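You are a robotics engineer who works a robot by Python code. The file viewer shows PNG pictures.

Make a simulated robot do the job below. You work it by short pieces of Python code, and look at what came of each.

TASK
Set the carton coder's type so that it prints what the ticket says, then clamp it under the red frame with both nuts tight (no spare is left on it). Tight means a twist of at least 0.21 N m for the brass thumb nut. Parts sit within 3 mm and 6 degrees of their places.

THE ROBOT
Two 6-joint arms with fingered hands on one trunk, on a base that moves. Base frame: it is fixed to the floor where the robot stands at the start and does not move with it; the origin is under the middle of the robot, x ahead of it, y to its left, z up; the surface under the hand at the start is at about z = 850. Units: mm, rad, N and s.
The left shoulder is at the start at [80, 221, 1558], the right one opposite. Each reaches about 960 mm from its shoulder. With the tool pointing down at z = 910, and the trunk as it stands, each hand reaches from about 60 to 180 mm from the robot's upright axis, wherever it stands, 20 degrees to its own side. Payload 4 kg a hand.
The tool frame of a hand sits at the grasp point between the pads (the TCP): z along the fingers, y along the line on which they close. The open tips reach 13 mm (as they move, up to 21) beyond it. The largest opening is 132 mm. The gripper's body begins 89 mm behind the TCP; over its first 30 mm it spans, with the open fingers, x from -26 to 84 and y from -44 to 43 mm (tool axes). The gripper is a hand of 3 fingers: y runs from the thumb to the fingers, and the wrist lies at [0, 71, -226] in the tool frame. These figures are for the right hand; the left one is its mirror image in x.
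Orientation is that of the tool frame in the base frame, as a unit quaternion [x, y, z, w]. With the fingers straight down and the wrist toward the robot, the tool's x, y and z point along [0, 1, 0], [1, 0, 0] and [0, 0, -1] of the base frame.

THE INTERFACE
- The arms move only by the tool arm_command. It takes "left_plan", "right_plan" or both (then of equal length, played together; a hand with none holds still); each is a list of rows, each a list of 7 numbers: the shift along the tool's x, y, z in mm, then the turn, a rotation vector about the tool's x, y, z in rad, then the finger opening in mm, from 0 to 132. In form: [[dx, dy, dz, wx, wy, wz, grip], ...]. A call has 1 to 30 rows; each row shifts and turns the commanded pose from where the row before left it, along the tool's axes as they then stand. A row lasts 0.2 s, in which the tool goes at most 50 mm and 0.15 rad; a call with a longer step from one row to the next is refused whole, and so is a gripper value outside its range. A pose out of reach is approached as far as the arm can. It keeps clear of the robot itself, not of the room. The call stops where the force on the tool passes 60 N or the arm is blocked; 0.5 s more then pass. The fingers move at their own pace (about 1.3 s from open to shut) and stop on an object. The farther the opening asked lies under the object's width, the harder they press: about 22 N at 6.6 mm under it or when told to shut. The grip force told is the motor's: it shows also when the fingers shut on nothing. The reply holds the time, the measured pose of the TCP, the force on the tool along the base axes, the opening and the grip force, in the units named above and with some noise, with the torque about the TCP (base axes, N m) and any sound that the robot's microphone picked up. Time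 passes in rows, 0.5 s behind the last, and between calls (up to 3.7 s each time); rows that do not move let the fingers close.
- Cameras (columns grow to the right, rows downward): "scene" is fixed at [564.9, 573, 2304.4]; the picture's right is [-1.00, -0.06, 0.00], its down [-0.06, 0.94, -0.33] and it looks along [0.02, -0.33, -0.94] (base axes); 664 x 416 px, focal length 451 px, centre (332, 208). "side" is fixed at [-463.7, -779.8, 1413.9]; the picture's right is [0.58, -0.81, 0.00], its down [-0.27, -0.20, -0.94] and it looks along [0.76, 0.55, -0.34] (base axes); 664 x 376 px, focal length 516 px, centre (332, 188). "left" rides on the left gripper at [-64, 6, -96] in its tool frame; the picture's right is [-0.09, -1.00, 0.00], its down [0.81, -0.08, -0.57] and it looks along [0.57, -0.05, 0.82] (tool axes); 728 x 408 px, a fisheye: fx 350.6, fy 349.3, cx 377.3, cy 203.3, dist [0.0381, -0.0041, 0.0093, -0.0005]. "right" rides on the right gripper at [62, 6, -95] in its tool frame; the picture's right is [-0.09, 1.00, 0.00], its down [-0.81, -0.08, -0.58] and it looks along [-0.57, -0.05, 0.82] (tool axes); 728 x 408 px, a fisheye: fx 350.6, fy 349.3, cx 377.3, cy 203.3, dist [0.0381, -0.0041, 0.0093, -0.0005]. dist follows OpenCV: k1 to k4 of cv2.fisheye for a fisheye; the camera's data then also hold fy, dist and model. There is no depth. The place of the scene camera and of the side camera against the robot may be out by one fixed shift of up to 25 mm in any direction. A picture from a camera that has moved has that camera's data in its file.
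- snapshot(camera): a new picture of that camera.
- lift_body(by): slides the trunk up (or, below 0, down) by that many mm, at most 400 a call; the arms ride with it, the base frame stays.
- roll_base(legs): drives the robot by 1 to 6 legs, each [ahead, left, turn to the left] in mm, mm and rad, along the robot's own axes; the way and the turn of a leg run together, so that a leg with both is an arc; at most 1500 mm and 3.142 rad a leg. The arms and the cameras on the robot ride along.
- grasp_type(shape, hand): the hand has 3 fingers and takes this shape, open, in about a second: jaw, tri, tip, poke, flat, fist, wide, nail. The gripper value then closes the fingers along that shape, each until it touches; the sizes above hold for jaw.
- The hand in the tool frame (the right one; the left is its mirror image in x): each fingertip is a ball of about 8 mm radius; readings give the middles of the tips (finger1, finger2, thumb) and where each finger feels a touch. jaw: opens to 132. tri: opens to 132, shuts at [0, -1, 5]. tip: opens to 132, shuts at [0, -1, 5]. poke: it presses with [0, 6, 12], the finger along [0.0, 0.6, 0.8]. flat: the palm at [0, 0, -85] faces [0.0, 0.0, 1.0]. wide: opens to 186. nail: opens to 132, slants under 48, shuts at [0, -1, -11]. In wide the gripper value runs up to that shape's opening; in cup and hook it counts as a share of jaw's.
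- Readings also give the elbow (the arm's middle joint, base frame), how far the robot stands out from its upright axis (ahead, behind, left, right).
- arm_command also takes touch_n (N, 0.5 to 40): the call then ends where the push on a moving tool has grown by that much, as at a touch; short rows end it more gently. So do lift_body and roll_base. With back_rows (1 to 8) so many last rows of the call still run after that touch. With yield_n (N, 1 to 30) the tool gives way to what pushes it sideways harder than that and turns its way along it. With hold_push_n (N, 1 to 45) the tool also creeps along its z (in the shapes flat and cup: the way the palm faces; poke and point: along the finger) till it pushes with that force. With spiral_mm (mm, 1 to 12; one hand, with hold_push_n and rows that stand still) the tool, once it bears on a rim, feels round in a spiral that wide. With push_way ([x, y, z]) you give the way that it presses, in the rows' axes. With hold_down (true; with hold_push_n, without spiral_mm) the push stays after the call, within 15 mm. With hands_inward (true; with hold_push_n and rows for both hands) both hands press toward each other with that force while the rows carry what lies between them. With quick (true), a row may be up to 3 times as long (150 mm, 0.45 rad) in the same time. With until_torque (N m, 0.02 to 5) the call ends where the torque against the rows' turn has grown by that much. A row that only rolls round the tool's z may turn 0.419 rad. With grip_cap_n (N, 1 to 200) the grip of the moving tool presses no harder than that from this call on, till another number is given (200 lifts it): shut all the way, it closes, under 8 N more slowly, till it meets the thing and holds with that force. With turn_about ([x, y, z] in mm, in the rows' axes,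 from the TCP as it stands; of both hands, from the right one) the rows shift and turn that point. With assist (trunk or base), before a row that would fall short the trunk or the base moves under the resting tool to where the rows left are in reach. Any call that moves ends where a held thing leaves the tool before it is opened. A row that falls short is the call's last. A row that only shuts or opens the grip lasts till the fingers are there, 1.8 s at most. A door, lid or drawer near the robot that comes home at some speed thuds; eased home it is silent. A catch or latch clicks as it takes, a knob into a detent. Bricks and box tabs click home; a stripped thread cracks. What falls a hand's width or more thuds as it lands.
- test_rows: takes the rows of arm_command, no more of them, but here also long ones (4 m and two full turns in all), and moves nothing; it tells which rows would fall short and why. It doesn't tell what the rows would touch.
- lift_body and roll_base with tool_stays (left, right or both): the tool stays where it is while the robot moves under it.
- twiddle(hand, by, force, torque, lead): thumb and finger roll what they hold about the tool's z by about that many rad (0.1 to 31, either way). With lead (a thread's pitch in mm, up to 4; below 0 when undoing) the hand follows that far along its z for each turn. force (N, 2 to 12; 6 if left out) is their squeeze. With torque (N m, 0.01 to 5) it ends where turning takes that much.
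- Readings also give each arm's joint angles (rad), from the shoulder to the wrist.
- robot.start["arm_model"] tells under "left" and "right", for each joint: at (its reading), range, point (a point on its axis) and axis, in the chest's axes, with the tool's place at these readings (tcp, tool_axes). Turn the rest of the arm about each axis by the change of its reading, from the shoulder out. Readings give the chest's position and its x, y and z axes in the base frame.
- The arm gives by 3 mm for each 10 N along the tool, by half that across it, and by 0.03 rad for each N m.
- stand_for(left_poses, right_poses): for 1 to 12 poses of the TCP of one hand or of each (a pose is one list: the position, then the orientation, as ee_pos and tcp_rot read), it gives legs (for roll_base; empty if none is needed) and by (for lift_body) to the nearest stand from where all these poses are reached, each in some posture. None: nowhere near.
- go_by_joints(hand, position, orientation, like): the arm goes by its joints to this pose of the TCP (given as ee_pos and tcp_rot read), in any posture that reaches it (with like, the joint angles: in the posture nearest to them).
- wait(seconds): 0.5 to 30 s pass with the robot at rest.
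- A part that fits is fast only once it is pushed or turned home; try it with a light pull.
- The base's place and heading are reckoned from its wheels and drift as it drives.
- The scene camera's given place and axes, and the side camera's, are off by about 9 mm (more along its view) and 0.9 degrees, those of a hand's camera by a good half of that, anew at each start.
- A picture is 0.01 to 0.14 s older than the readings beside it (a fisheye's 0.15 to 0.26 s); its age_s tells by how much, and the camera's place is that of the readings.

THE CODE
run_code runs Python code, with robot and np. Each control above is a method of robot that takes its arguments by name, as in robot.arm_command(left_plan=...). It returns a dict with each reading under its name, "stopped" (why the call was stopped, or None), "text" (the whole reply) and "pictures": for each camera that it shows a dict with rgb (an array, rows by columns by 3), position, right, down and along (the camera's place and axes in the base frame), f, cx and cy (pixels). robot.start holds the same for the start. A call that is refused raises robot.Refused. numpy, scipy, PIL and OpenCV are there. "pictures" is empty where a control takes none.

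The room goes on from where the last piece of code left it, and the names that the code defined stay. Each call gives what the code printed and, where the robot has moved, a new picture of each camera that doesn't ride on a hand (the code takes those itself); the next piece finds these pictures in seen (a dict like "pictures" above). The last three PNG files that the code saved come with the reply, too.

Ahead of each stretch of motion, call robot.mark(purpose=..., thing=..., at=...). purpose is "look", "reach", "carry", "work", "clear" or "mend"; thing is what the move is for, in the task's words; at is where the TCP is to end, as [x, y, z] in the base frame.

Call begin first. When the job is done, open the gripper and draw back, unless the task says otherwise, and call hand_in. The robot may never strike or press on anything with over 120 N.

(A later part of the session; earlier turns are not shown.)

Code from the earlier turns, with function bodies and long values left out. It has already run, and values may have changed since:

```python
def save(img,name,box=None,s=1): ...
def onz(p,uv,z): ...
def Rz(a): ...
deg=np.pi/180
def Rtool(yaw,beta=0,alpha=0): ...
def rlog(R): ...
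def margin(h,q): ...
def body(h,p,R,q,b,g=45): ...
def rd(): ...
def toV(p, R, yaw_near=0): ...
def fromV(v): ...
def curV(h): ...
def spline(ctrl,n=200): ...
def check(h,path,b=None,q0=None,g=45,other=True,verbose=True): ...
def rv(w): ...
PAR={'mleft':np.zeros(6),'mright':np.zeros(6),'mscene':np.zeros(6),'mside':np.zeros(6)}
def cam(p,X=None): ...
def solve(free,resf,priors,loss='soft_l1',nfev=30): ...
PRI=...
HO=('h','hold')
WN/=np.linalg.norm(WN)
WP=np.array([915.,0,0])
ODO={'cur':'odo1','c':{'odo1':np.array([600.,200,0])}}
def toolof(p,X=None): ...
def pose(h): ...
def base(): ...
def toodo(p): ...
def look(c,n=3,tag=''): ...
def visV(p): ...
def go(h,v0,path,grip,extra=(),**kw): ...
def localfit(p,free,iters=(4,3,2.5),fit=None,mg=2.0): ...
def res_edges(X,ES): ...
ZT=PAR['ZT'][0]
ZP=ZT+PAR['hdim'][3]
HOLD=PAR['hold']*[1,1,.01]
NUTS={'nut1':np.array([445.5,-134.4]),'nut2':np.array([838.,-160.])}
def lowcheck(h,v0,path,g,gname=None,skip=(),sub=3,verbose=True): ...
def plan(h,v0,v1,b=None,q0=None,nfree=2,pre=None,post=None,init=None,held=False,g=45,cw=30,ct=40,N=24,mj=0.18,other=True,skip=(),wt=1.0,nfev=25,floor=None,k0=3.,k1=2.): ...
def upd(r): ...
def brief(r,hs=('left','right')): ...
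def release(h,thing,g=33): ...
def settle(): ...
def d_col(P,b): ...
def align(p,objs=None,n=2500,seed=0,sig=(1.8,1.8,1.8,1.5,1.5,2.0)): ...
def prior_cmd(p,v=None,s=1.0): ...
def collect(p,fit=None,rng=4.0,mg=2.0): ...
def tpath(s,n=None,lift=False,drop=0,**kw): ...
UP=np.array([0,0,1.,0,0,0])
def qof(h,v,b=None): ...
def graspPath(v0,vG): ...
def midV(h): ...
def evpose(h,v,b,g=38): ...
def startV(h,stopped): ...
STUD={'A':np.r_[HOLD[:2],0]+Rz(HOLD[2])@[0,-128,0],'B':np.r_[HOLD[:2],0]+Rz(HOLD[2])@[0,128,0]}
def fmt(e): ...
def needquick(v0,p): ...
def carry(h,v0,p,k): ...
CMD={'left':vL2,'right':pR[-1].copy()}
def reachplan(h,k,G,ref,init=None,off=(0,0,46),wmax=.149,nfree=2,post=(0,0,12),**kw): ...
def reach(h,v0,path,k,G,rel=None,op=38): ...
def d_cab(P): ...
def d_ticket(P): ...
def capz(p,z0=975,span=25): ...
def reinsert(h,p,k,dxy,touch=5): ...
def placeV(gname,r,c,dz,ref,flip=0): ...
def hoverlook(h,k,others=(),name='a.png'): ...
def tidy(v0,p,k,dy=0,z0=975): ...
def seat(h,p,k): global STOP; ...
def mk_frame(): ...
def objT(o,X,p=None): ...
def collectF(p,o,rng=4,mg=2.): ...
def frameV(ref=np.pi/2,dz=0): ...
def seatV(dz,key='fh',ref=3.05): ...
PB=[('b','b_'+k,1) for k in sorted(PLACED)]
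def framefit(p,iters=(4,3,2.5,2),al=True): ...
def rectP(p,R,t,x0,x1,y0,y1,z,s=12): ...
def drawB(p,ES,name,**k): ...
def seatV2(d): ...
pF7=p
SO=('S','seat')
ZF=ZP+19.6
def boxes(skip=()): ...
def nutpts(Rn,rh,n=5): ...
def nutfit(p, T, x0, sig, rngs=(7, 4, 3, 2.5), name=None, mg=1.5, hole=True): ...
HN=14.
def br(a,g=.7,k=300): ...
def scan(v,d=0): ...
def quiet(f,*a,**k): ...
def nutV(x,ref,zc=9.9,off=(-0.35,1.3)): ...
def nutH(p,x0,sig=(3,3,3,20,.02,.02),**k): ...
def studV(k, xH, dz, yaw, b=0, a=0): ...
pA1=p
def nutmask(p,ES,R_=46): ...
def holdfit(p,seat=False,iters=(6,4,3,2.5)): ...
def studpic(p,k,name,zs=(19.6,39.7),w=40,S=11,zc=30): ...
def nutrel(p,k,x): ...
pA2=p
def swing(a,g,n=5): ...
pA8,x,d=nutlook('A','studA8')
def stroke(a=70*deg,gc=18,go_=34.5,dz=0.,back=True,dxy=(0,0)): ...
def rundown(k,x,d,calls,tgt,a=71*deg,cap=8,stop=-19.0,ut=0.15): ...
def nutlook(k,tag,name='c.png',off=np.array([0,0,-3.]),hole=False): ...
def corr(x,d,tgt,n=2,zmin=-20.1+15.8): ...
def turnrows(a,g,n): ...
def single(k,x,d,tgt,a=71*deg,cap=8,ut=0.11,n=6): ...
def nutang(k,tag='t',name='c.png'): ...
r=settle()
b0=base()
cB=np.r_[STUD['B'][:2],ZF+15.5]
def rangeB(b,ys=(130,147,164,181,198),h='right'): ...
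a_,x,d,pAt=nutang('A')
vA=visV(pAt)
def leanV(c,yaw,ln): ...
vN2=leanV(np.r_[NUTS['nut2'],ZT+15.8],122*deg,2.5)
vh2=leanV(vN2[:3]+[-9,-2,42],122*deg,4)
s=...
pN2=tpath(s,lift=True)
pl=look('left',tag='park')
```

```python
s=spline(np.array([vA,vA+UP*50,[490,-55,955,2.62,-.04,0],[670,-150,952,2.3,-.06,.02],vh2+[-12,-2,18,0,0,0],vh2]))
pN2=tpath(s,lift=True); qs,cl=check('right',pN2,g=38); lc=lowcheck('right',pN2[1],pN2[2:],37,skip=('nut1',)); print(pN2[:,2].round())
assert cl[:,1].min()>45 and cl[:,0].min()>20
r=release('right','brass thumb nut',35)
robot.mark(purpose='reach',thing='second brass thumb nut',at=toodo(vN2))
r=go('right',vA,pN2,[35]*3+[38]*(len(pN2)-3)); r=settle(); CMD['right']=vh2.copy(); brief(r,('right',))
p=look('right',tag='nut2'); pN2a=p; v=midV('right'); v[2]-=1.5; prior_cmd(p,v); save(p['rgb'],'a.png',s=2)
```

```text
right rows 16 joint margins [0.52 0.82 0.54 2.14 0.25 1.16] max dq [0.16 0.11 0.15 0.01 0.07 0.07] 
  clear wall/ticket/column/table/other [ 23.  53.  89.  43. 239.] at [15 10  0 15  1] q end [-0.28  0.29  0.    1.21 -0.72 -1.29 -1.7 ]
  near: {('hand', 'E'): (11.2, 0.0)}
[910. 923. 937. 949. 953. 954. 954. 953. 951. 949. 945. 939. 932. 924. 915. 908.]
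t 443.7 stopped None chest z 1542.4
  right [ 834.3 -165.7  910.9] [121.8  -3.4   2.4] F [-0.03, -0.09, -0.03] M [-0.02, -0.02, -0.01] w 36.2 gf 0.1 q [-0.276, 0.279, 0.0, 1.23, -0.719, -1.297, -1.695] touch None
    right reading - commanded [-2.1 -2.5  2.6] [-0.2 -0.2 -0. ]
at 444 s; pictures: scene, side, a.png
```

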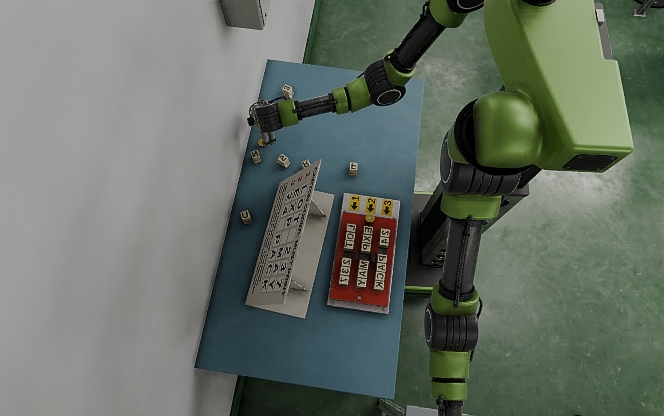

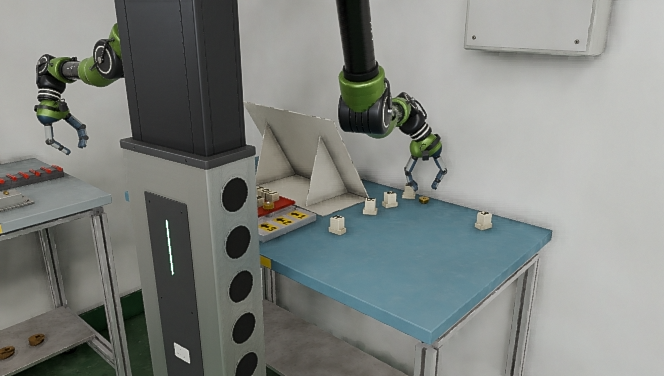

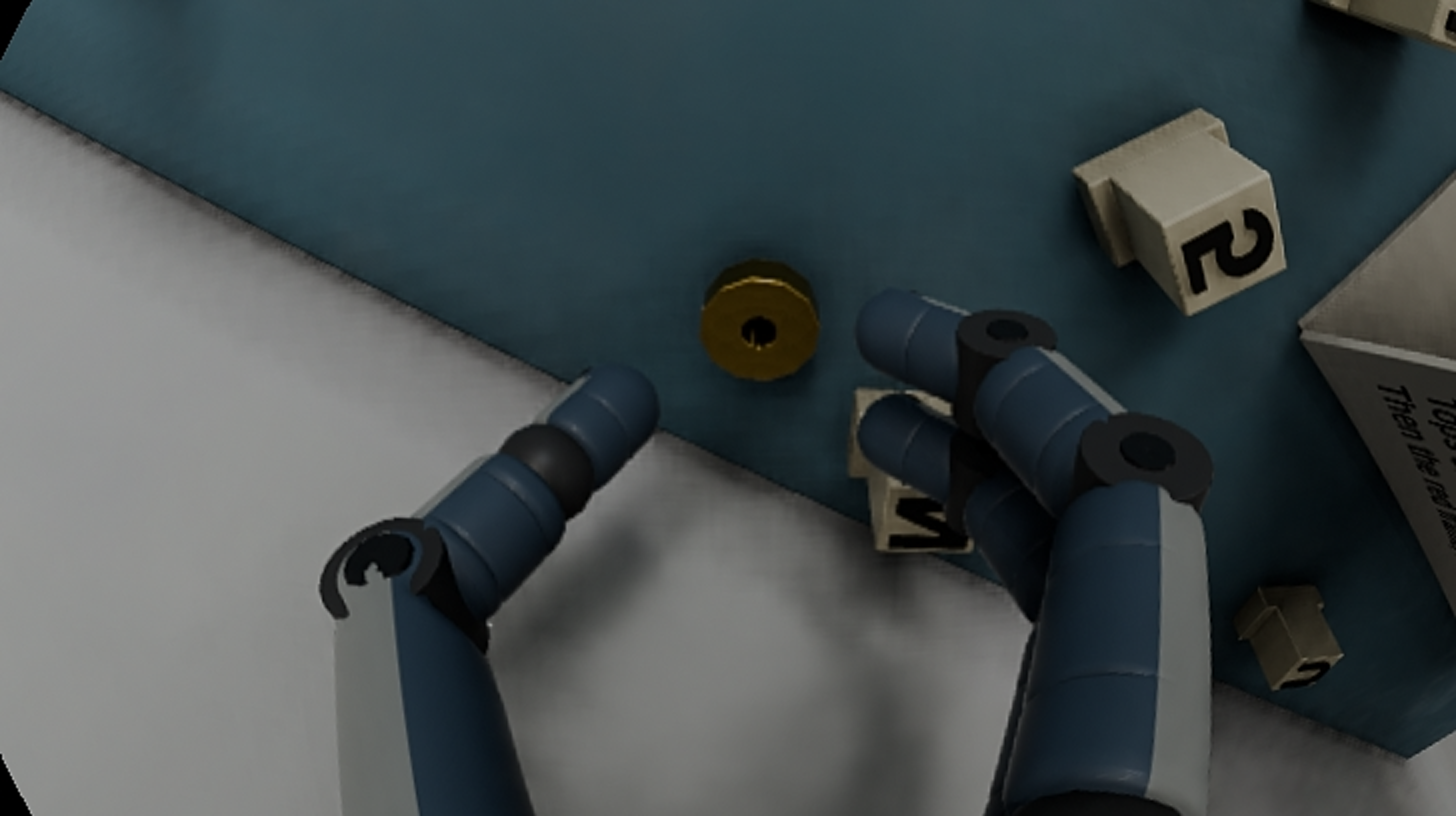

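```python
p=pN2a; p['objs']=[('b','b_'+k,0) for k in ('s5','N','U','R')]
print(align(p)); ES,sd=localfit(p,[p['id']],iters=(4,3,2.5)); print(visV(p)[:3].round(1),(visV(p)[3:]/deg).round(2),sd[p['id']].round(2)); drawB(p,ES,'a.png')
c=onz(cam(p),np.array([380,165.]),ZT+HN); print(c)
for a in (5,18):
    x=nutfit(p,lambda x:(Rz(x[2]*deg),np.r_[x[:2],ZT+HN],x[3],x[4]),[c[0],c[1],a,14.7,4],np.array([3,3,20,1,1.]),name='b.png')
xN2=x
for u in ([50,72],[200,150],[350,222],[400,245]):
    w=onz(cam(p),np.array(u,float),ZT); print(w.round(1),'to modelled wall',((WP-w)@WN).round(1))
```

```text
(array([ 3.2,  0.6, -0.7, -0.8, -0.6,  1.1]), 18.2)
    ('b', 'b_s5', 0) 140 / 158 median px 0.36 inl 0.88
    ('b', 'b_N', 0) 24 / 39 median px 0.34 inl 0.79
    ('b', 'b_U', 0) 69 / 71 median px 0.28 inl 0.83
    ('b', 'b_R', 0) 31 / 31 median px 0.77 inl 0.65
[ 836.5 -165.7  910. ] [122.    -3.28   2.46] [0.14 0.13 0.33 0.48 0.77 0.29]
[ 847.0295207  -161.45627801  864.5399361 ]
  nut [ 847.2  -161.8    17.36   14.79    4.16] sd [0.04 0.04 0.85 0.03 0.07] n 84 med 0.22
  nut [ 847.18 -161.81   18.98   14.73    4.15] sd [0.04 0.04 0.85 0.03 0.07] n 84 med 0.2
[ 882.9 -373.9  850.5] to modelled wall -2.8
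[ 893.  -255.6  850.5] to modelled wall -1.8
[ 900.6 -155.7  850.5] to modelled wall -0.1
[ 903.3 -119.2  850.5] to modelled wall 0.6
at 444 s; pictures: a.png, b.png
```

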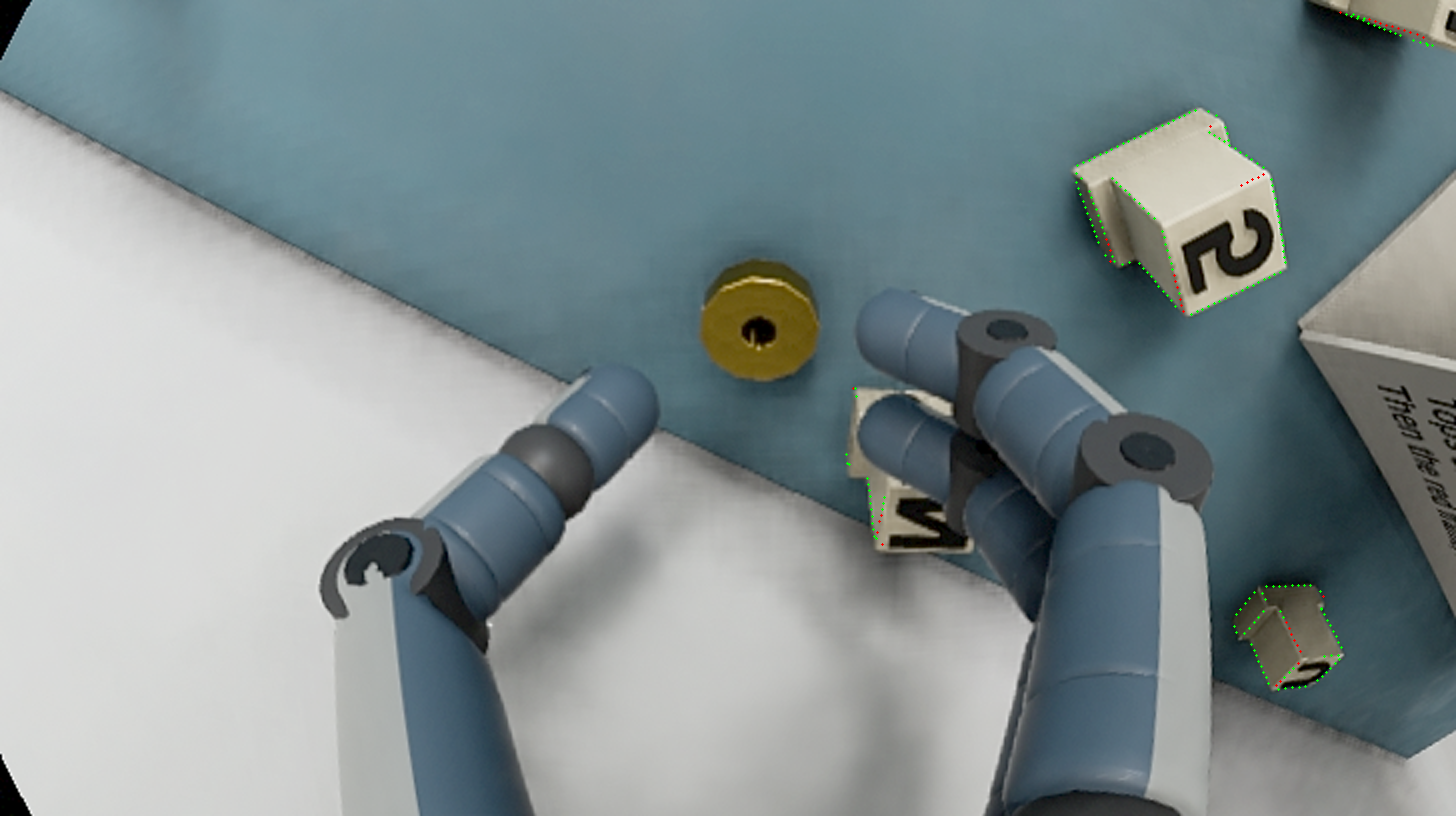

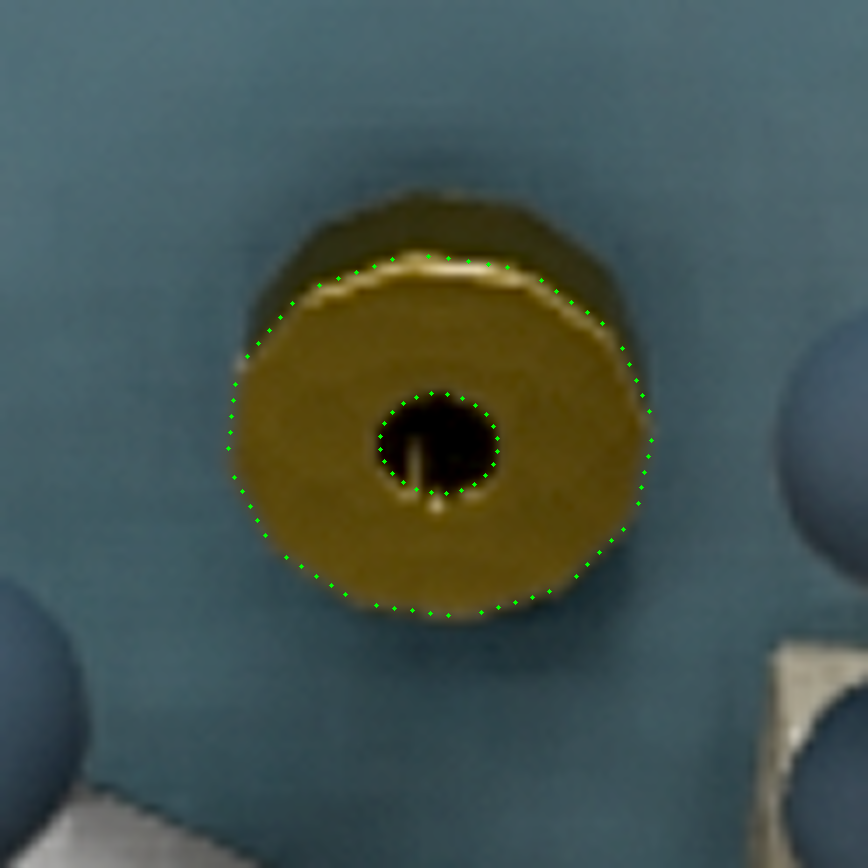

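```python
v0=visV(pN2a); vG=leanV(np.r_[xN2[:2],ZT+15.8],121*deg,2.8); vG[:3]-=Rtool(*vG[3:])@[0.2,1.3,0]; vG[2]=ZT+15.9
pth=graspPath(v0,vG); check('right',pth,g=37); lowcheck('right',v0,pth,37,skip=('nut2',))
r=go('right',v0,pth,[38]*5,touch_n=4); print(r['stopped']); CMD['right']=vG.copy(); brief(r,('right',))
p=look('right',tag='nut2b'); pN2b=p; prior_cmd(p,vG)
t,R=toolof(p); tl=rlog(R.T@np.diag([1,-1,-1.])@Rz(-(vG[3]+np.pi/2))); print(tl/deg)
up=R.T@[0,0,-1.]; tilt=np.array([-up[1],up[0]])/deg; print(tilt)
x=nutH(p,np.r_[0,1.3,1.5,-12,tilt],sig=(3,3,3,20,.1,.1),name='a.png',rngs=(8,5,3,2.5))
```

```text
right rows 5 joint margins [1.59 1.46 0.93 2.11 0.72 1.32] max dq [0.   0.03 0.09 0.01 0.04 0.04] 
  clear wall/ticket/column/table/other [ 11. 111. 148.   2. 387.] at [2 4 0 4 4] q end [-0.27  0.38  0.    0.96 -0.75 -1.19 -1.59]
  near: {('hand', 'N'): (6.4, 4.3)}
None
t 446.1 stopped None chest z 1542.4
  right [ 846.9 -163.4  867.4] [120.8  -2.6   1.3] F [-0.7, 1.2, -0.2] M [0.0, -0.03, -0.02] w 36.2 gf 0.1 q [-0.272, 0.374, 0.0, 0.965, -0.745, -1.189, -1.58] touch None
[-1.6601883   2.25587868 -0.0326894 ]
[-1.65888363  2.25545366]
  nut [  0.84   1.3    2.92 -12.29  -1.65   2.19] sd [0.12 0.03 0.18 0.69 0.1  0.1 ] n 84 med 0.26
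at 446 s; pictures: scene, side, a.png
```

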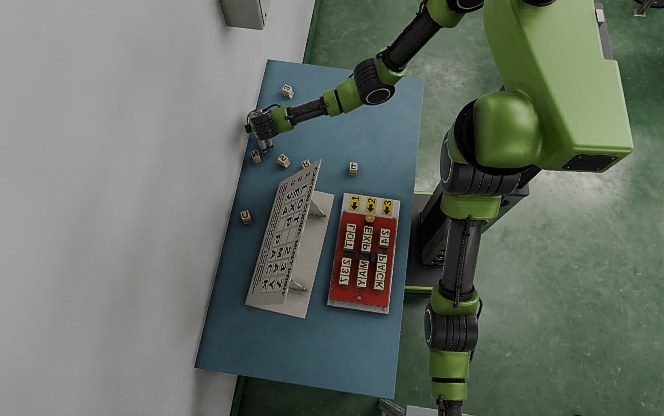

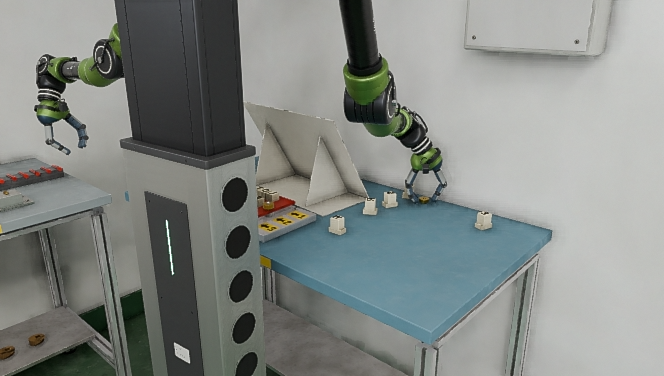

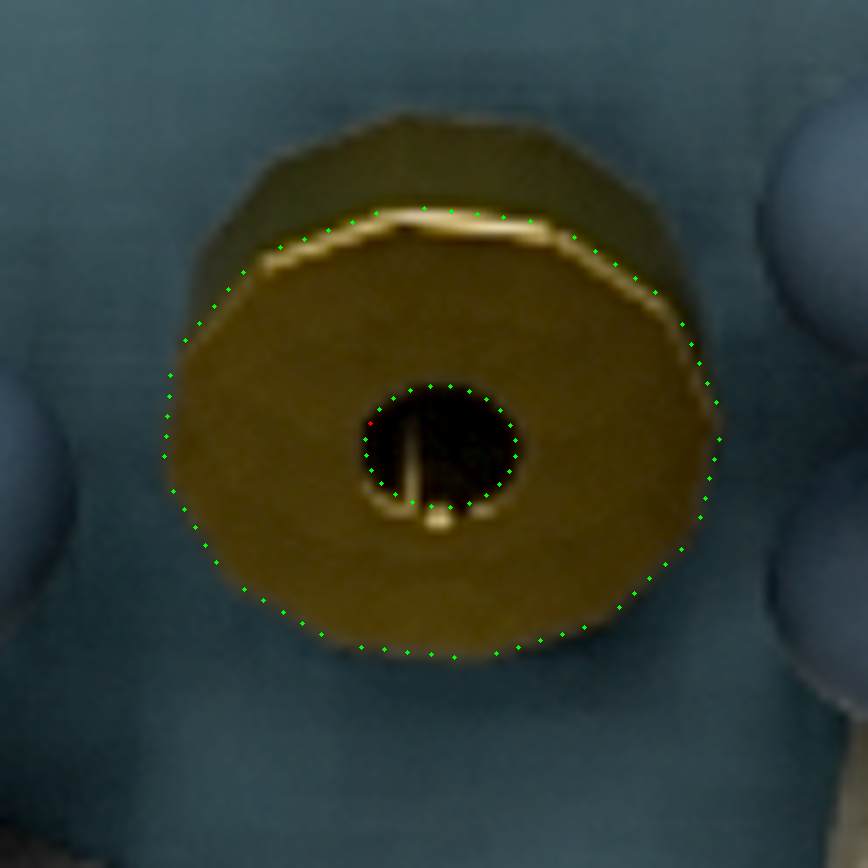

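```python
r=upd(robot.arm_command(right_plan=[[0.4,0,1.6,0,0,0,35],[0,0,0,0,0,0,35],[0,0,0,0,0,0,14]],grip_cap_n=10)); r=settle(); brief(r,('right',)); print(r['right_fingertips'])
p=look('right',tag='nut2c'); pN2c=p; v=vG.copy(); prior_cmd(p,v)
xH2=nutH(p,np.r_[0.3,1.5,1.3,-12,tilt],sig=(3,3,3,20,1.5,1.5),name='a.png',rngs=(8,5,3,2.5))
print(ODO,{k:(PAR[k],PRI.get(k)) for k in PAR if k.startswith('odo')})
```

```text
t 448.0 stopped None chest z 1542.4
  right [ 845.4 -163.3  864.9] [120.8  -2.6   1.3] F [-0.52, 0.73, -0.04] M [0.0, 0.01, 0.01] w 21.4 gf 10.1 q [-0.271, 0.377, 0.0, 0.953, -0.747, -1.183, -1.574] touch [[9.0, 13.1, 6.6], [-6.9, 13.3, 4.8], [-0.1, -12.6, 4.2]]
[[12.3, 18.2, 5.1], [-12.1, 18.2, 4.9], [-0.2, -18.8, 3.6]]
  nut [  0.27   0.96  -0.87 -12.05  -0.41   1.29] sd [0.26 0.05 0.39 0.8  0.41 0.4 ] n 61 med 0.18
{'cur': 'odo2', 'c': {'odo1': array([600., 200.,   0.]), 'odo2': array([600., 200.,   0.])}} {'odo1': (array([ 3.33430433,  5.48688652, -0.37564906]), (0, array([10., 10.,  6.]))), 'odo2': (array([ 1.04702207,  0.46192577, -0.42189444]), (array([ 3.33430433,  5.48688652, -0.37564906]), array([8., 8., 5.])))}
at 448 s; pictures: scene, side, a.png
```

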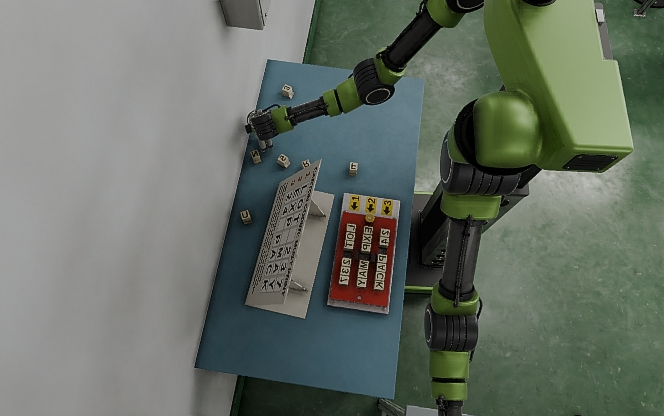

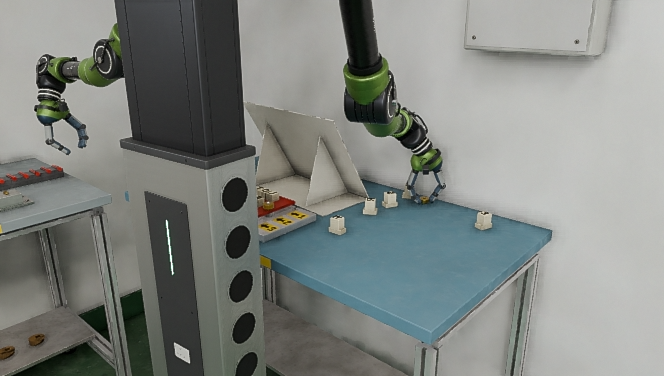

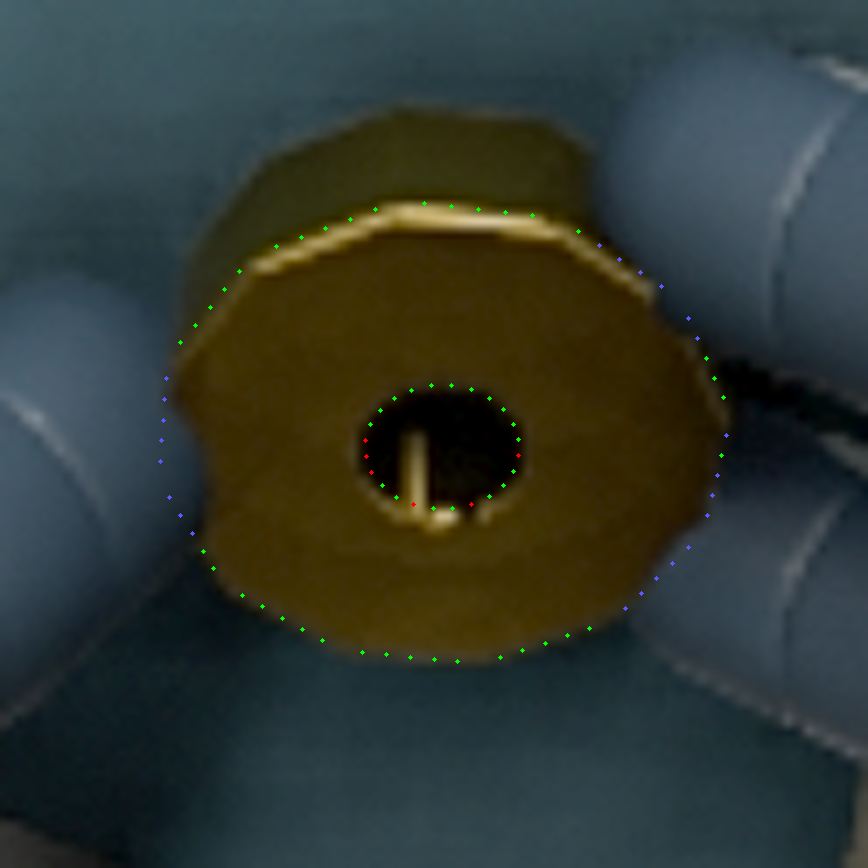

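```python
C=cam(pl)
for u in ([356,43],[310,405],[333,378],[480,405],[600,400],[727,400],[575,215],[727,145]): print(u,onz(C,np.array(u,float),ZT).round())
qL=np.array(rd()['left_joint angles']); P,r_=body('left',*pose('left'),qL,base(),32); low=P[:,2]-r_<1300; print('left arm extent',(P[low]-r_[low,None]).min(0).round(),(P[low]+r_[low,None]).max(0).round())
xH2=np.r_[0.2,1.0,-0.3,-12,-1.0,1.7]; DY=115
vhB=studV('B',xH2,30,196*deg,b=-1.7*deg,a=1.0*deg); vpre=vhB-np.r_[0,DY,0,0,0,0]
v0=vG+np.r_[-1.2,0.3,-2.2,0,0,0]
s=spline(np.array([v0,v0+[-6,-2,70,0,-.02,.02],[670,-165,965,2.35,-.05,.02],[470,-90,965,2.75,-.03,.02],[468,110,960,3.2,-.03,.02],vpre]))
pB=tpath(s,lift=True); pB[0,0]-=.5; pB[1,0]-=1.5; qs,cl=check('right',pB,g=24); lowcheck('right',v0,pB,24,skip=('nut2',)); print(np.c_[pB[:,:3].round(1),(pB[:,3:]/deg).round(1),cl[:,:3].round()])
```

```text
[356, 43] [334. 662. 851.]
[310, 405] [ 363. 1030.  851.]
[333, 378] [336. 977. 851.]
[480, 405] [185. 977. 851.]
[600, 400] [ 60. 958. 851.]
[727, 400] [-127.  962.  851.]
[575, 215] [152. 772. 851.]
[727, 145] [ 19. 693. 851.]
left arm extent [214. 348. 982.] [ 395.  855. 1395.]
right rows 20 joint margins [0.51 0.72 0.44 2.12 0.43 1.01] max dq [0.19 0.13 0.25 0.02 0.07 0.1 ] 
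  clear wall/ticket/column/table/other [ 13.  71.  73.   7. 165.] at [ 0  6 17  0 19] q end [-1.36  0.24  0.    1.42 -0.63 -1.31 -1.99]
  near: {('hand', 'N'): (7.4, 0.0)}
[[ 846.3 -162.5  871.2  121.    -2.3    1.7   13.   111.   150. ]
 [ 845.3 -162.5  884.2  121.    -2.3    1.7   14.   114.   150. ]
 [ 836.2 -163.   903.1  121.8   -2.6    1.9   24.   114.   147. ]
 [ 800.6 -163.1  929.2  124.4   -3.     2.2   58.   106.   140. ]
 [ 759.  -161.2  944.4  127.9   -3.1    2.    97.    89.   134. ]
 [ 715.6 -157.3  952.9  131.7   -3.     1.8  138.    73.   112. ]
 [ 671.9 -151.1  958.   135.8   -2.8    1.5  179.    71.    98. ]
 [ 628.7 -141.5  961.5  140.1   -2.6    1.3  221.    84.   101. ]
 [ 586.9 -126.8  963.5  145.    -2.4    1.2  261.   103.   121. ]
 [ 548.5 -104.7  964.3  150.4   -2.2    1.2  299.    95.   131. ]
 [ 516.8  -73.9  964.1  156.5   -2.     1.1  331.    90.   133. ]
 [ 494.8  -35.5  963.4  162.9   -1.9    1.1  355.    91.   127. ]
 [ 482.3    7.   962.4  169.1   -1.8    1.1  370.   100.   118. ]
 [ 476.4   51.   961.   174.9   -1.8    1.1  380.   109.   110. ]
 [ 475.1   95.4  959.4  180.2   -1.7    1.1  386.   115.   106. ]
 [ 476.8  139.7  957.6  185.2   -1.7    1.1  388.   123.    93. ]
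 [ 480.7  183.9  955.5  189.7   -1.7    1.1  389.   127.    78. ]
 [ 484.7  216.9  953.7  192.9   -1.7    1.   389.   129.    73. ]
 [ 487.8  238.8  952.5  195.    -1.7    1.   389.   130.    74. ]
 [ 489.4  249.8  951.9  196.    -1.7    1.   388.   130.    75. ]]
at 448 s; pictures: none, as the robot has not moved
```

```python
robot.mark(purpose='carry',thing='second brass thumb nut',at=toodo(studV('B',xH2,-14,196*deg)))
r=go('right',v0,pB,[14]*len(pB)); CMD['right']=vpre.copy(); brief(r,('right',))
c=curV('right'); leg=vhB[:2]-c[:2]; print(leg)
r=upd(robot.roll_base(legs=[[0,float(np.clip(leg[1],105,125)),0]]))
PAR['odo3']=PAR['odo2'].copy(); ODO['c']['odo3']=ODO['c']['odo2'].copy(); PRI['odo3']=(PAR['odo2'].copy(),np.array([8.,8,5])); ODO['cur']='odo3'
r=settle(); brief(r); print(base())
p=look('right',tag='studB'); pB1=p; v=curV('right'); v[2]-=2.5; prior_cmd(p,v,s=3); save(p['rgb'],'a.png',s=2)
```

```text
t 452.5 stopped None chest z 1541.9
  right [491.8 250.6 954.9] [195.6  -1.7   0.9] F [0.1, 0.2, 0.6] M [-0.02, 0.01, -0.01] w 21.5 gf 10.2 q [-1.351, 0.244, 0.0, 1.41, -0.632, -1.302, -1.984] touch [[7.7, 12.4, 5.1], [-6.7, 14.1, 4.4], [0.0, -13.5, 4.7]]
[ -2.40725429 114.18124881]
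t 454.8 stopped None chest z 1542.5
  left [284.  847.4 999.7] [ -4.9 -18.9 -14.8] F [-0.29, -0.14, -0.01] M [0.01, -0.04, -0.02] w 32.4 gf 0.1 q [1.592, 0.679, 0.0, 0.859, -0.485, -1.787, -1.799] touch None
  right [491.1 364.7 954.8] [195.6  -2.    1.1] F [-0.23, -0.42, -0.4] M [-0.03, -0.01, -0.04] w 21.5 gf 9.9 q [-1.351, 0.246, 0.0, 1.408, -0.632, -1.3, -1.983] touch [[8.0, 12.7, 4.5], [-7.5, 14.3, 4.8], [-0.3, -13.2, 3.9]]
[np.float64(234.801987595405), np.float64(97.56187972531912), np.float64(0.003593685183788095), np.float64(-16.0)]
at 455 s; pictures: scene, side, a.png
```

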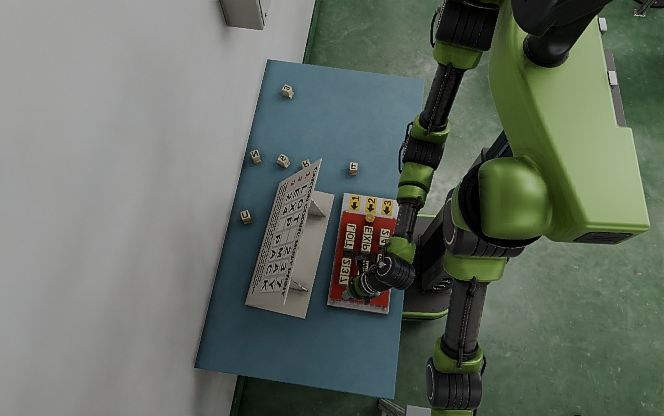

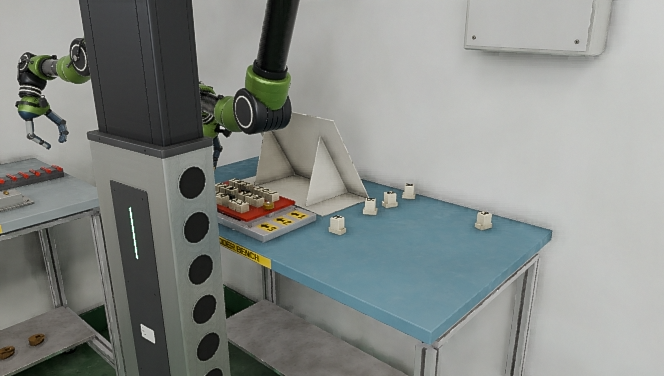

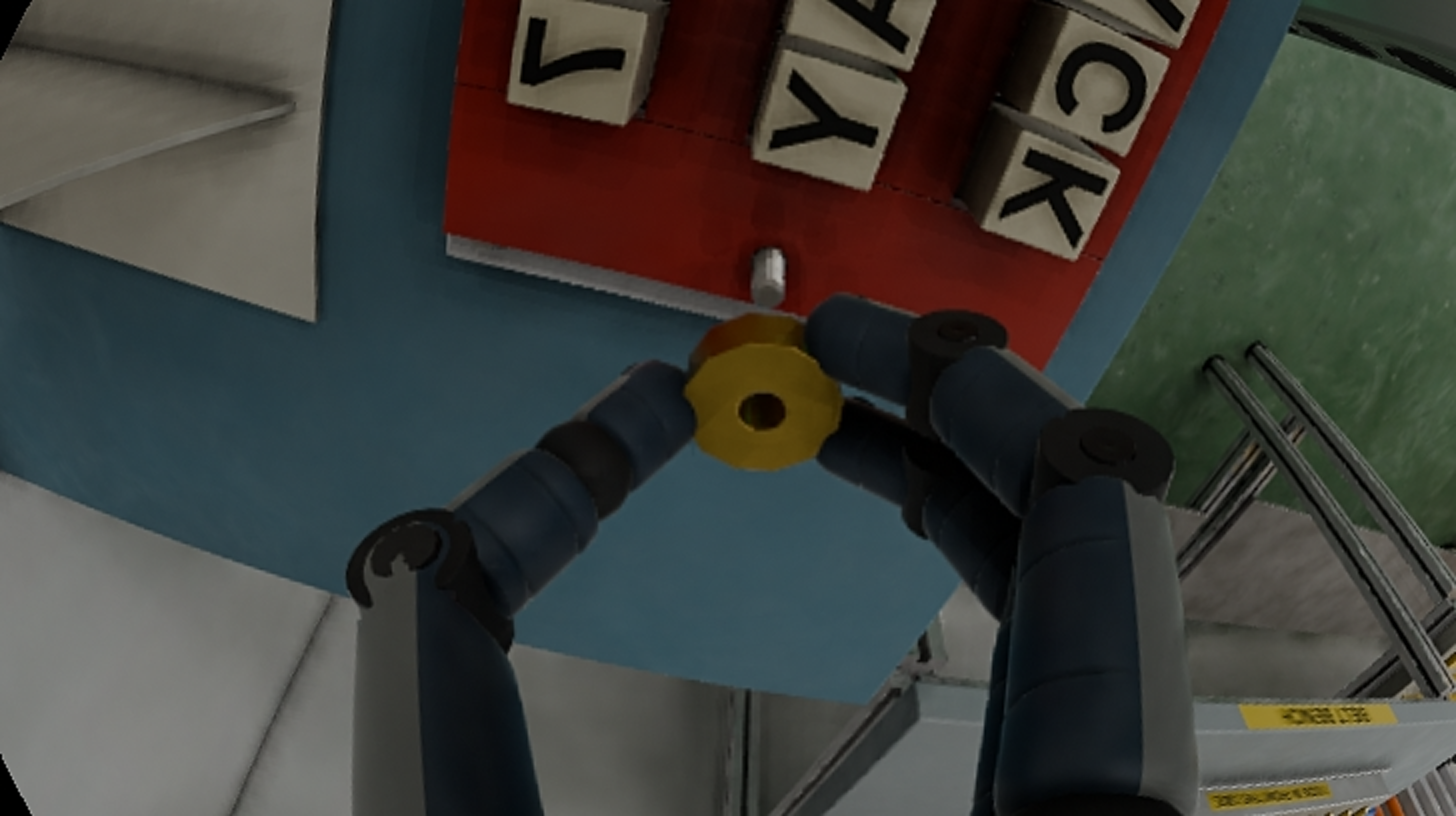

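```python
p=pB1; p['objs']=[SO,HO]+PB; PRI[p['id']]=(PAR[p['id']].copy(),np.array([3,3,2,1.3,1.3,2.]))
print(align(p,objs=PB,sig=(3,3,2,1.5,1.5,2)))
ES=holdfit(p); ES=holdfit(p,iters=(3,2.5)); drawB(p,ES,'a.png',box=(170,0,640,260),s=3); print('vision - reading',(visV(p)-curV('right'))[:3].round(1))
x=nutH(p,xH2,sig=(3,3,3,20,2,2),rngs=(6,4,3,2.5),name='c.png'); nutrel(p,'B',x); xB1=x
studpic(p,'B','b.png',w=30,S=14)
```

```text
(array([ 5.5,  0.4, -4.7,  1.3, -0.2,  0.8]), 6.7)
  n 232 med 0.51 inl 0.74 tool [496.56 364.72 950.55] [195.72  -1.98   1.25]
  n 233 med 0.51 inl 0.74 tool [496.56 364.72 950.55] [195.72  -1.98   1.25]
vision - reading [ 5.5 -0.  -4.2]
  nut [ -0.33   0.99  -0.3  -11.54   0.54   2.4 ] sd [0.27 0.05 0.41 0.85 0.41 0.44] n 58 med 0.2
  nut underside - stud top [ 7.46  0.45 28.67] axis tilt [1.8 0.1]
at 455 s; pictures: a.png, c.png, b.png
```

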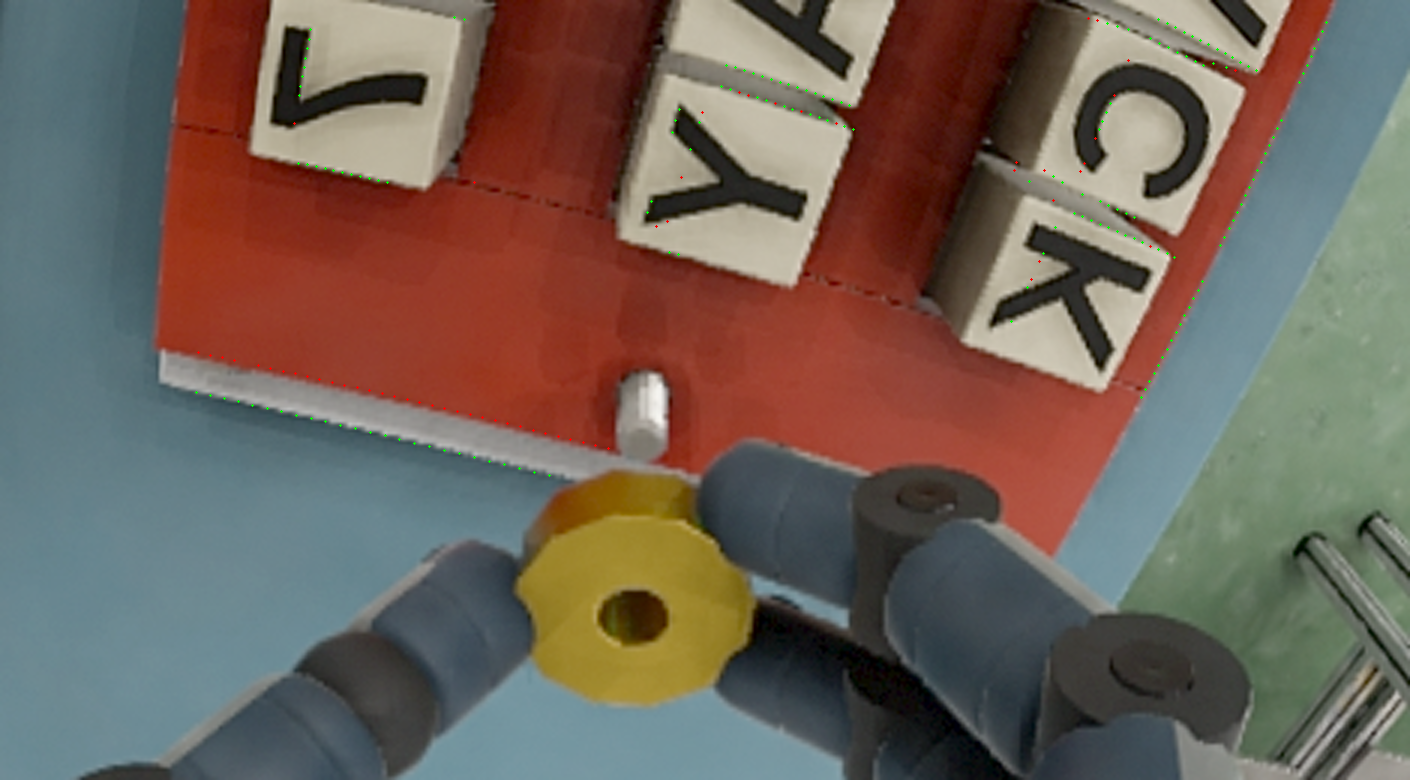

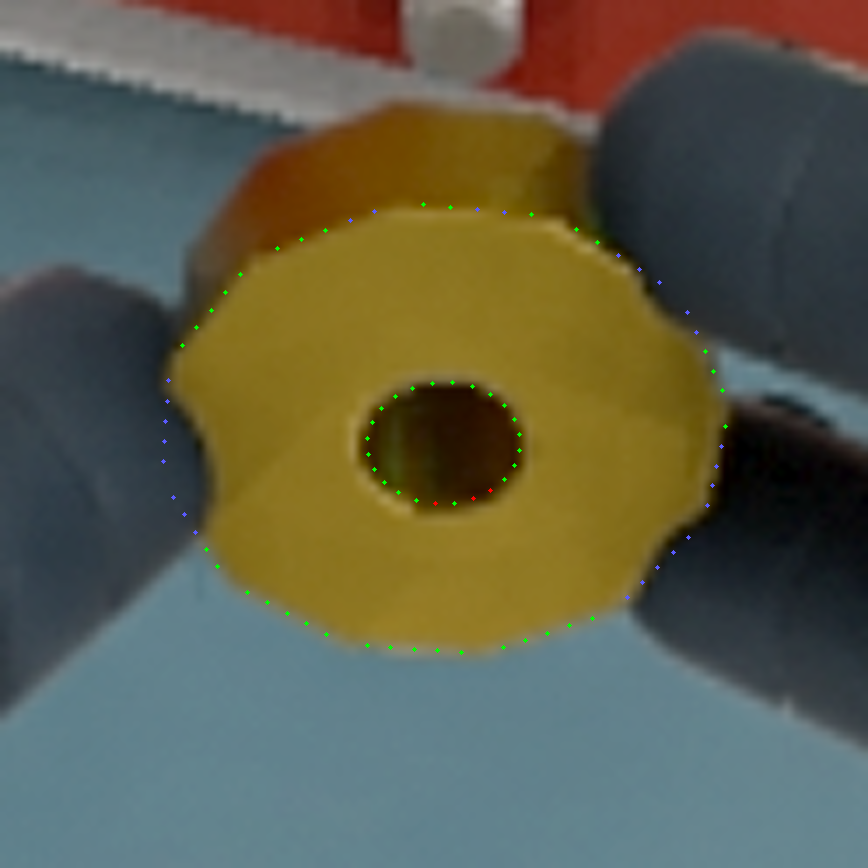

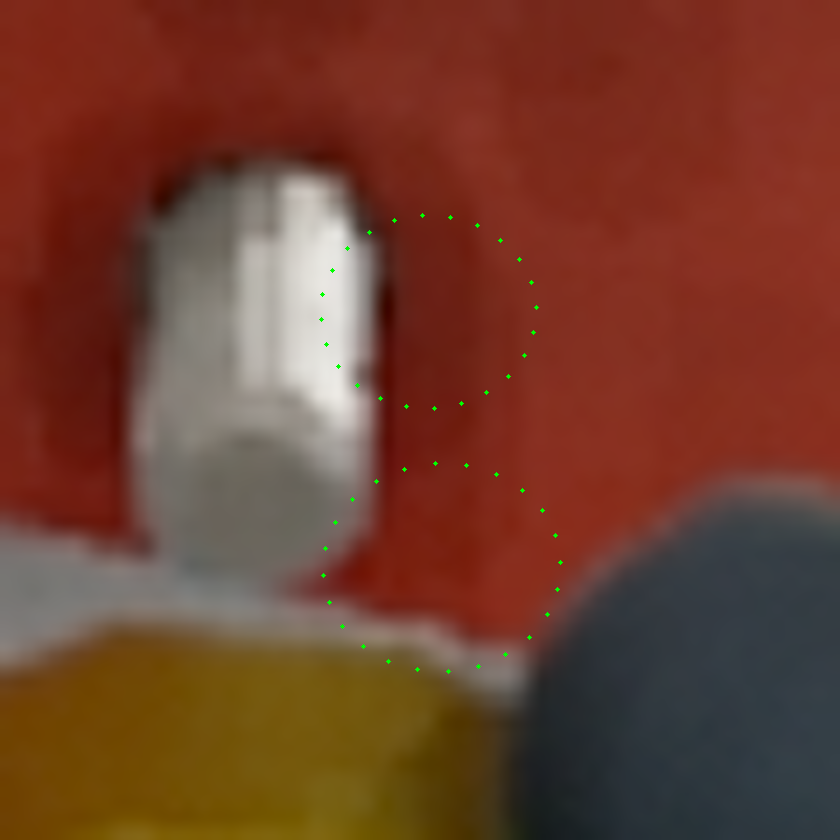

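```python
v=curV('right'); v[:3]+=[-1.2,0.2,-3.0]; prior_cmd(p,v); PRI[p['id']]=(PAR[p['id']].copy(),np.array([2,2,1.5,1.3,1.3,2.]))
ES=holdfit(p); ES=holdfit(p,iters=(3,2.5)); drawB(p,ES,'a.png',box=(170,0,640,260),s=3); print('vision - reading',(visV(p)-curV('right'))[:3].round(1))
x=nutH(p,xH2,sig=(3,3,3,20,2,2),rngs=(6,4,3,2.5)); nutrel(p,'B',x); xB1=x
studpic(p,'B','b.png',w=30,S=14)
print(PAR['seat']-np.r_[HOLD[:2],ZP,0,0,0])
```

```text
n 383 med 0.62 inl 0.78 tool [490.08 365.37 951.08] [195.58  -1.77   1.26]
  n 380 med 0.61 inl 0.78 tool [490.07 365.37 951.07] [195.59  -1.77   1.27]
vision - reading [-1.   0.7 -3.7]
  nut [ -0.33   0.99  -0.3  -11.54   0.54   2.4 ] sd [0.27 0.05 0.41 0.85 0.41 0.44] n 58 med 0.2
  nut underside - stud top [ 0.99  1.07 29.19] axis tilt [ 1.9 -0.1]
[ 0.31872212 -0.03100054 11.27120866 -0.94084978 -0.24948583  0.17775471]
at 455 s; pictures: a.png, b.png
```

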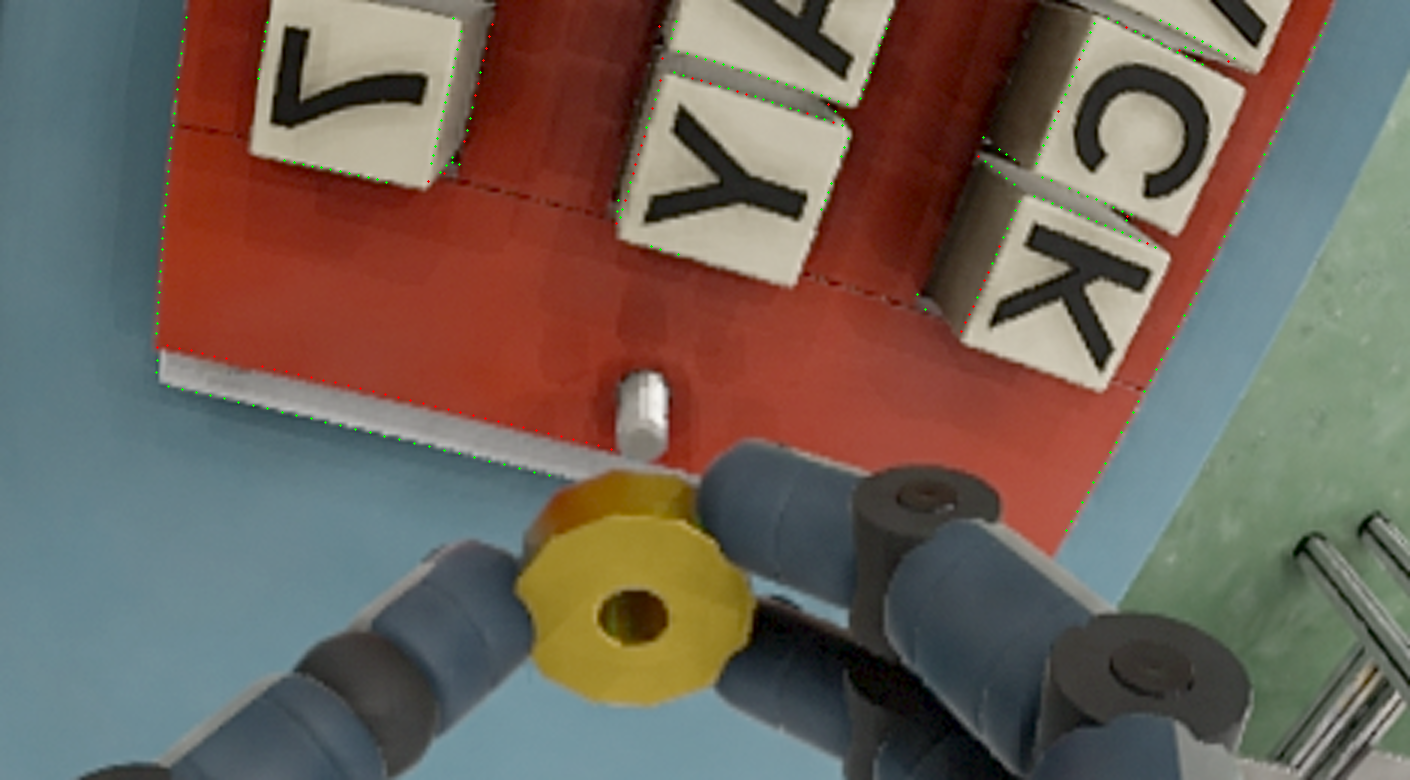

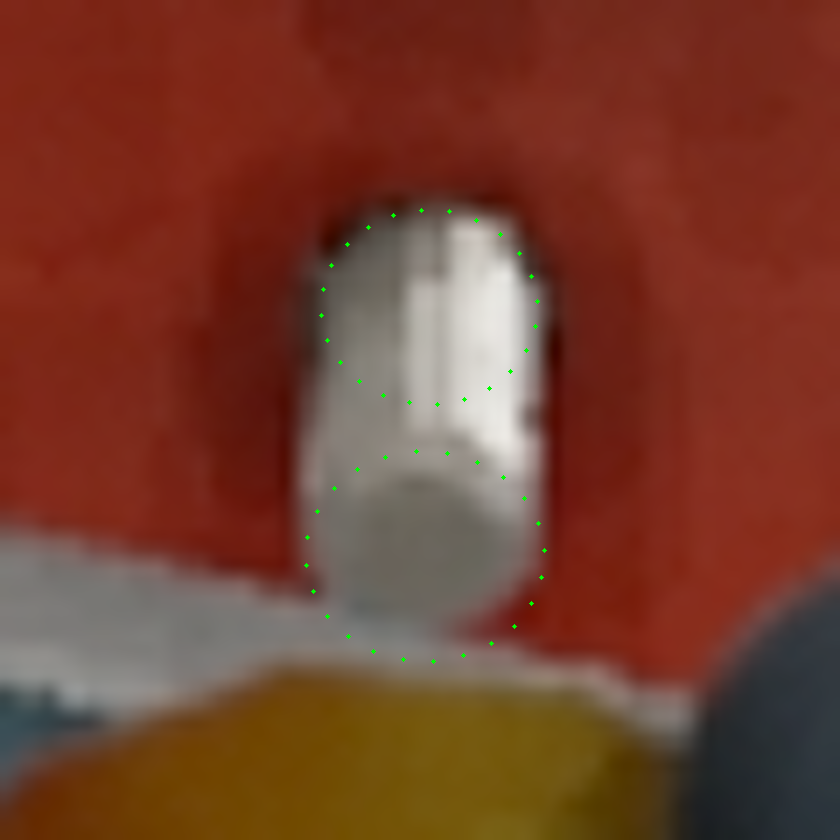

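```python
PRI['seat']=(np.r_[HOLD[:2]+[0.3,0],ZP+11.9,0,0,0.2],np.array([.5,.5,1,1,1,.3]))
views=[pF7,pA1,pA2,pA8,pB1]
for rng in (3,2.5):
    EE=[]
    for q_ in views:
        q_['objs']=[SO,HO]+PB; e_=collect(q_,fit=PB+[HO],rng=rng,mg=2.5)+collectF(q_,SO,rng+1); EE+=e_ if q_ is pF7 else nutmask(q_,e_)
    solve(['seat']+[q_['id'] for q_ in views],lambda X:res_edges(X,EE)*0.6,PRI,nfev=6)
print('seat',(PAR['seat']-np.r_[HOLD[:2],ZP,0,0,0]).round(2))
p=pB1; x=nutH(p,xH2,sig=(3,3,3,20,2,2),rngs=(4,3,2.5)); nutrel(p,'B',x); studpic(p,'B','b.png',w=30,S=14)
xH2=x.copy(); v0=visV(p); vT=studV('B',xH2,3.5,196*deg,-2.0*deg,0.4*deg); vT[0]-=0.7; pth=graspPath(v0,vT); print((vT-v0).round(3))
r=go('right',v0,pth,[14]*5); r=settle(); CMD['right']=vT.copy(); brief(r,('right',))
p=look('right',tag='studB2'); pB2=p; prior_cmd(p,vT)
ES=holdfit(p); x=nutH(p,xH2,sig=(.5,1,1,20,1,1),rngs=(4,3,2.5),name='c.png'); nutrel(p,'B',x); xB2=x; cB2=curV('right')
drawB(p,ES,'a.png',box=(170,0,640,260),s=3)
```

```text
seat [ 0.35  0.09 11.73 -0.2  -0.27  0.16]
  nut [ -0.36   0.96  -0.24 -11.02   0.63   2.32] sd [0.26 0.04 0.39 0.85 0.41 0.43] n 59 med 0.22
  nut underside - stud top [ 1.38  0.99 29.85] axis tilt [1.8 0.1]
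[ -1.914  -0.961 -26.356   0.009  -0.002  -0.012]
t 456.7 stopped None chest z 1542.5
  right [489.5 364.  927.9] [196.   -2.    0.5] F [0.18, 0.0, -0.97] M [0.0, 0.02, 0.02] w 21.5 gf 9.5 q [-1.347, 0.25, 0.0, 1.33, -0.632, -1.236, -1.95] touch [[8.0, 12.8, 4.9], [-6.5, 14.5, 4.7], [-0.7, -12.2, 3.8]]
  n 291 med 0.5 inl 0.84 tool [489.98 362.52 924.68] [195.24  -1.88   0.4 ]
  nut [-0.42  0.94 -0.14 -9.91  0.51  1.86] sd [0.22 0.04 0.33 0.82 0.39 0.36] n 60 med 0.23
  nut underside - stud top [ 0.68 -1.59  2.65] axis tilt [0.9 0.3]
at 457 s; pictures: scene, side, b.png, c.png, a.png
```

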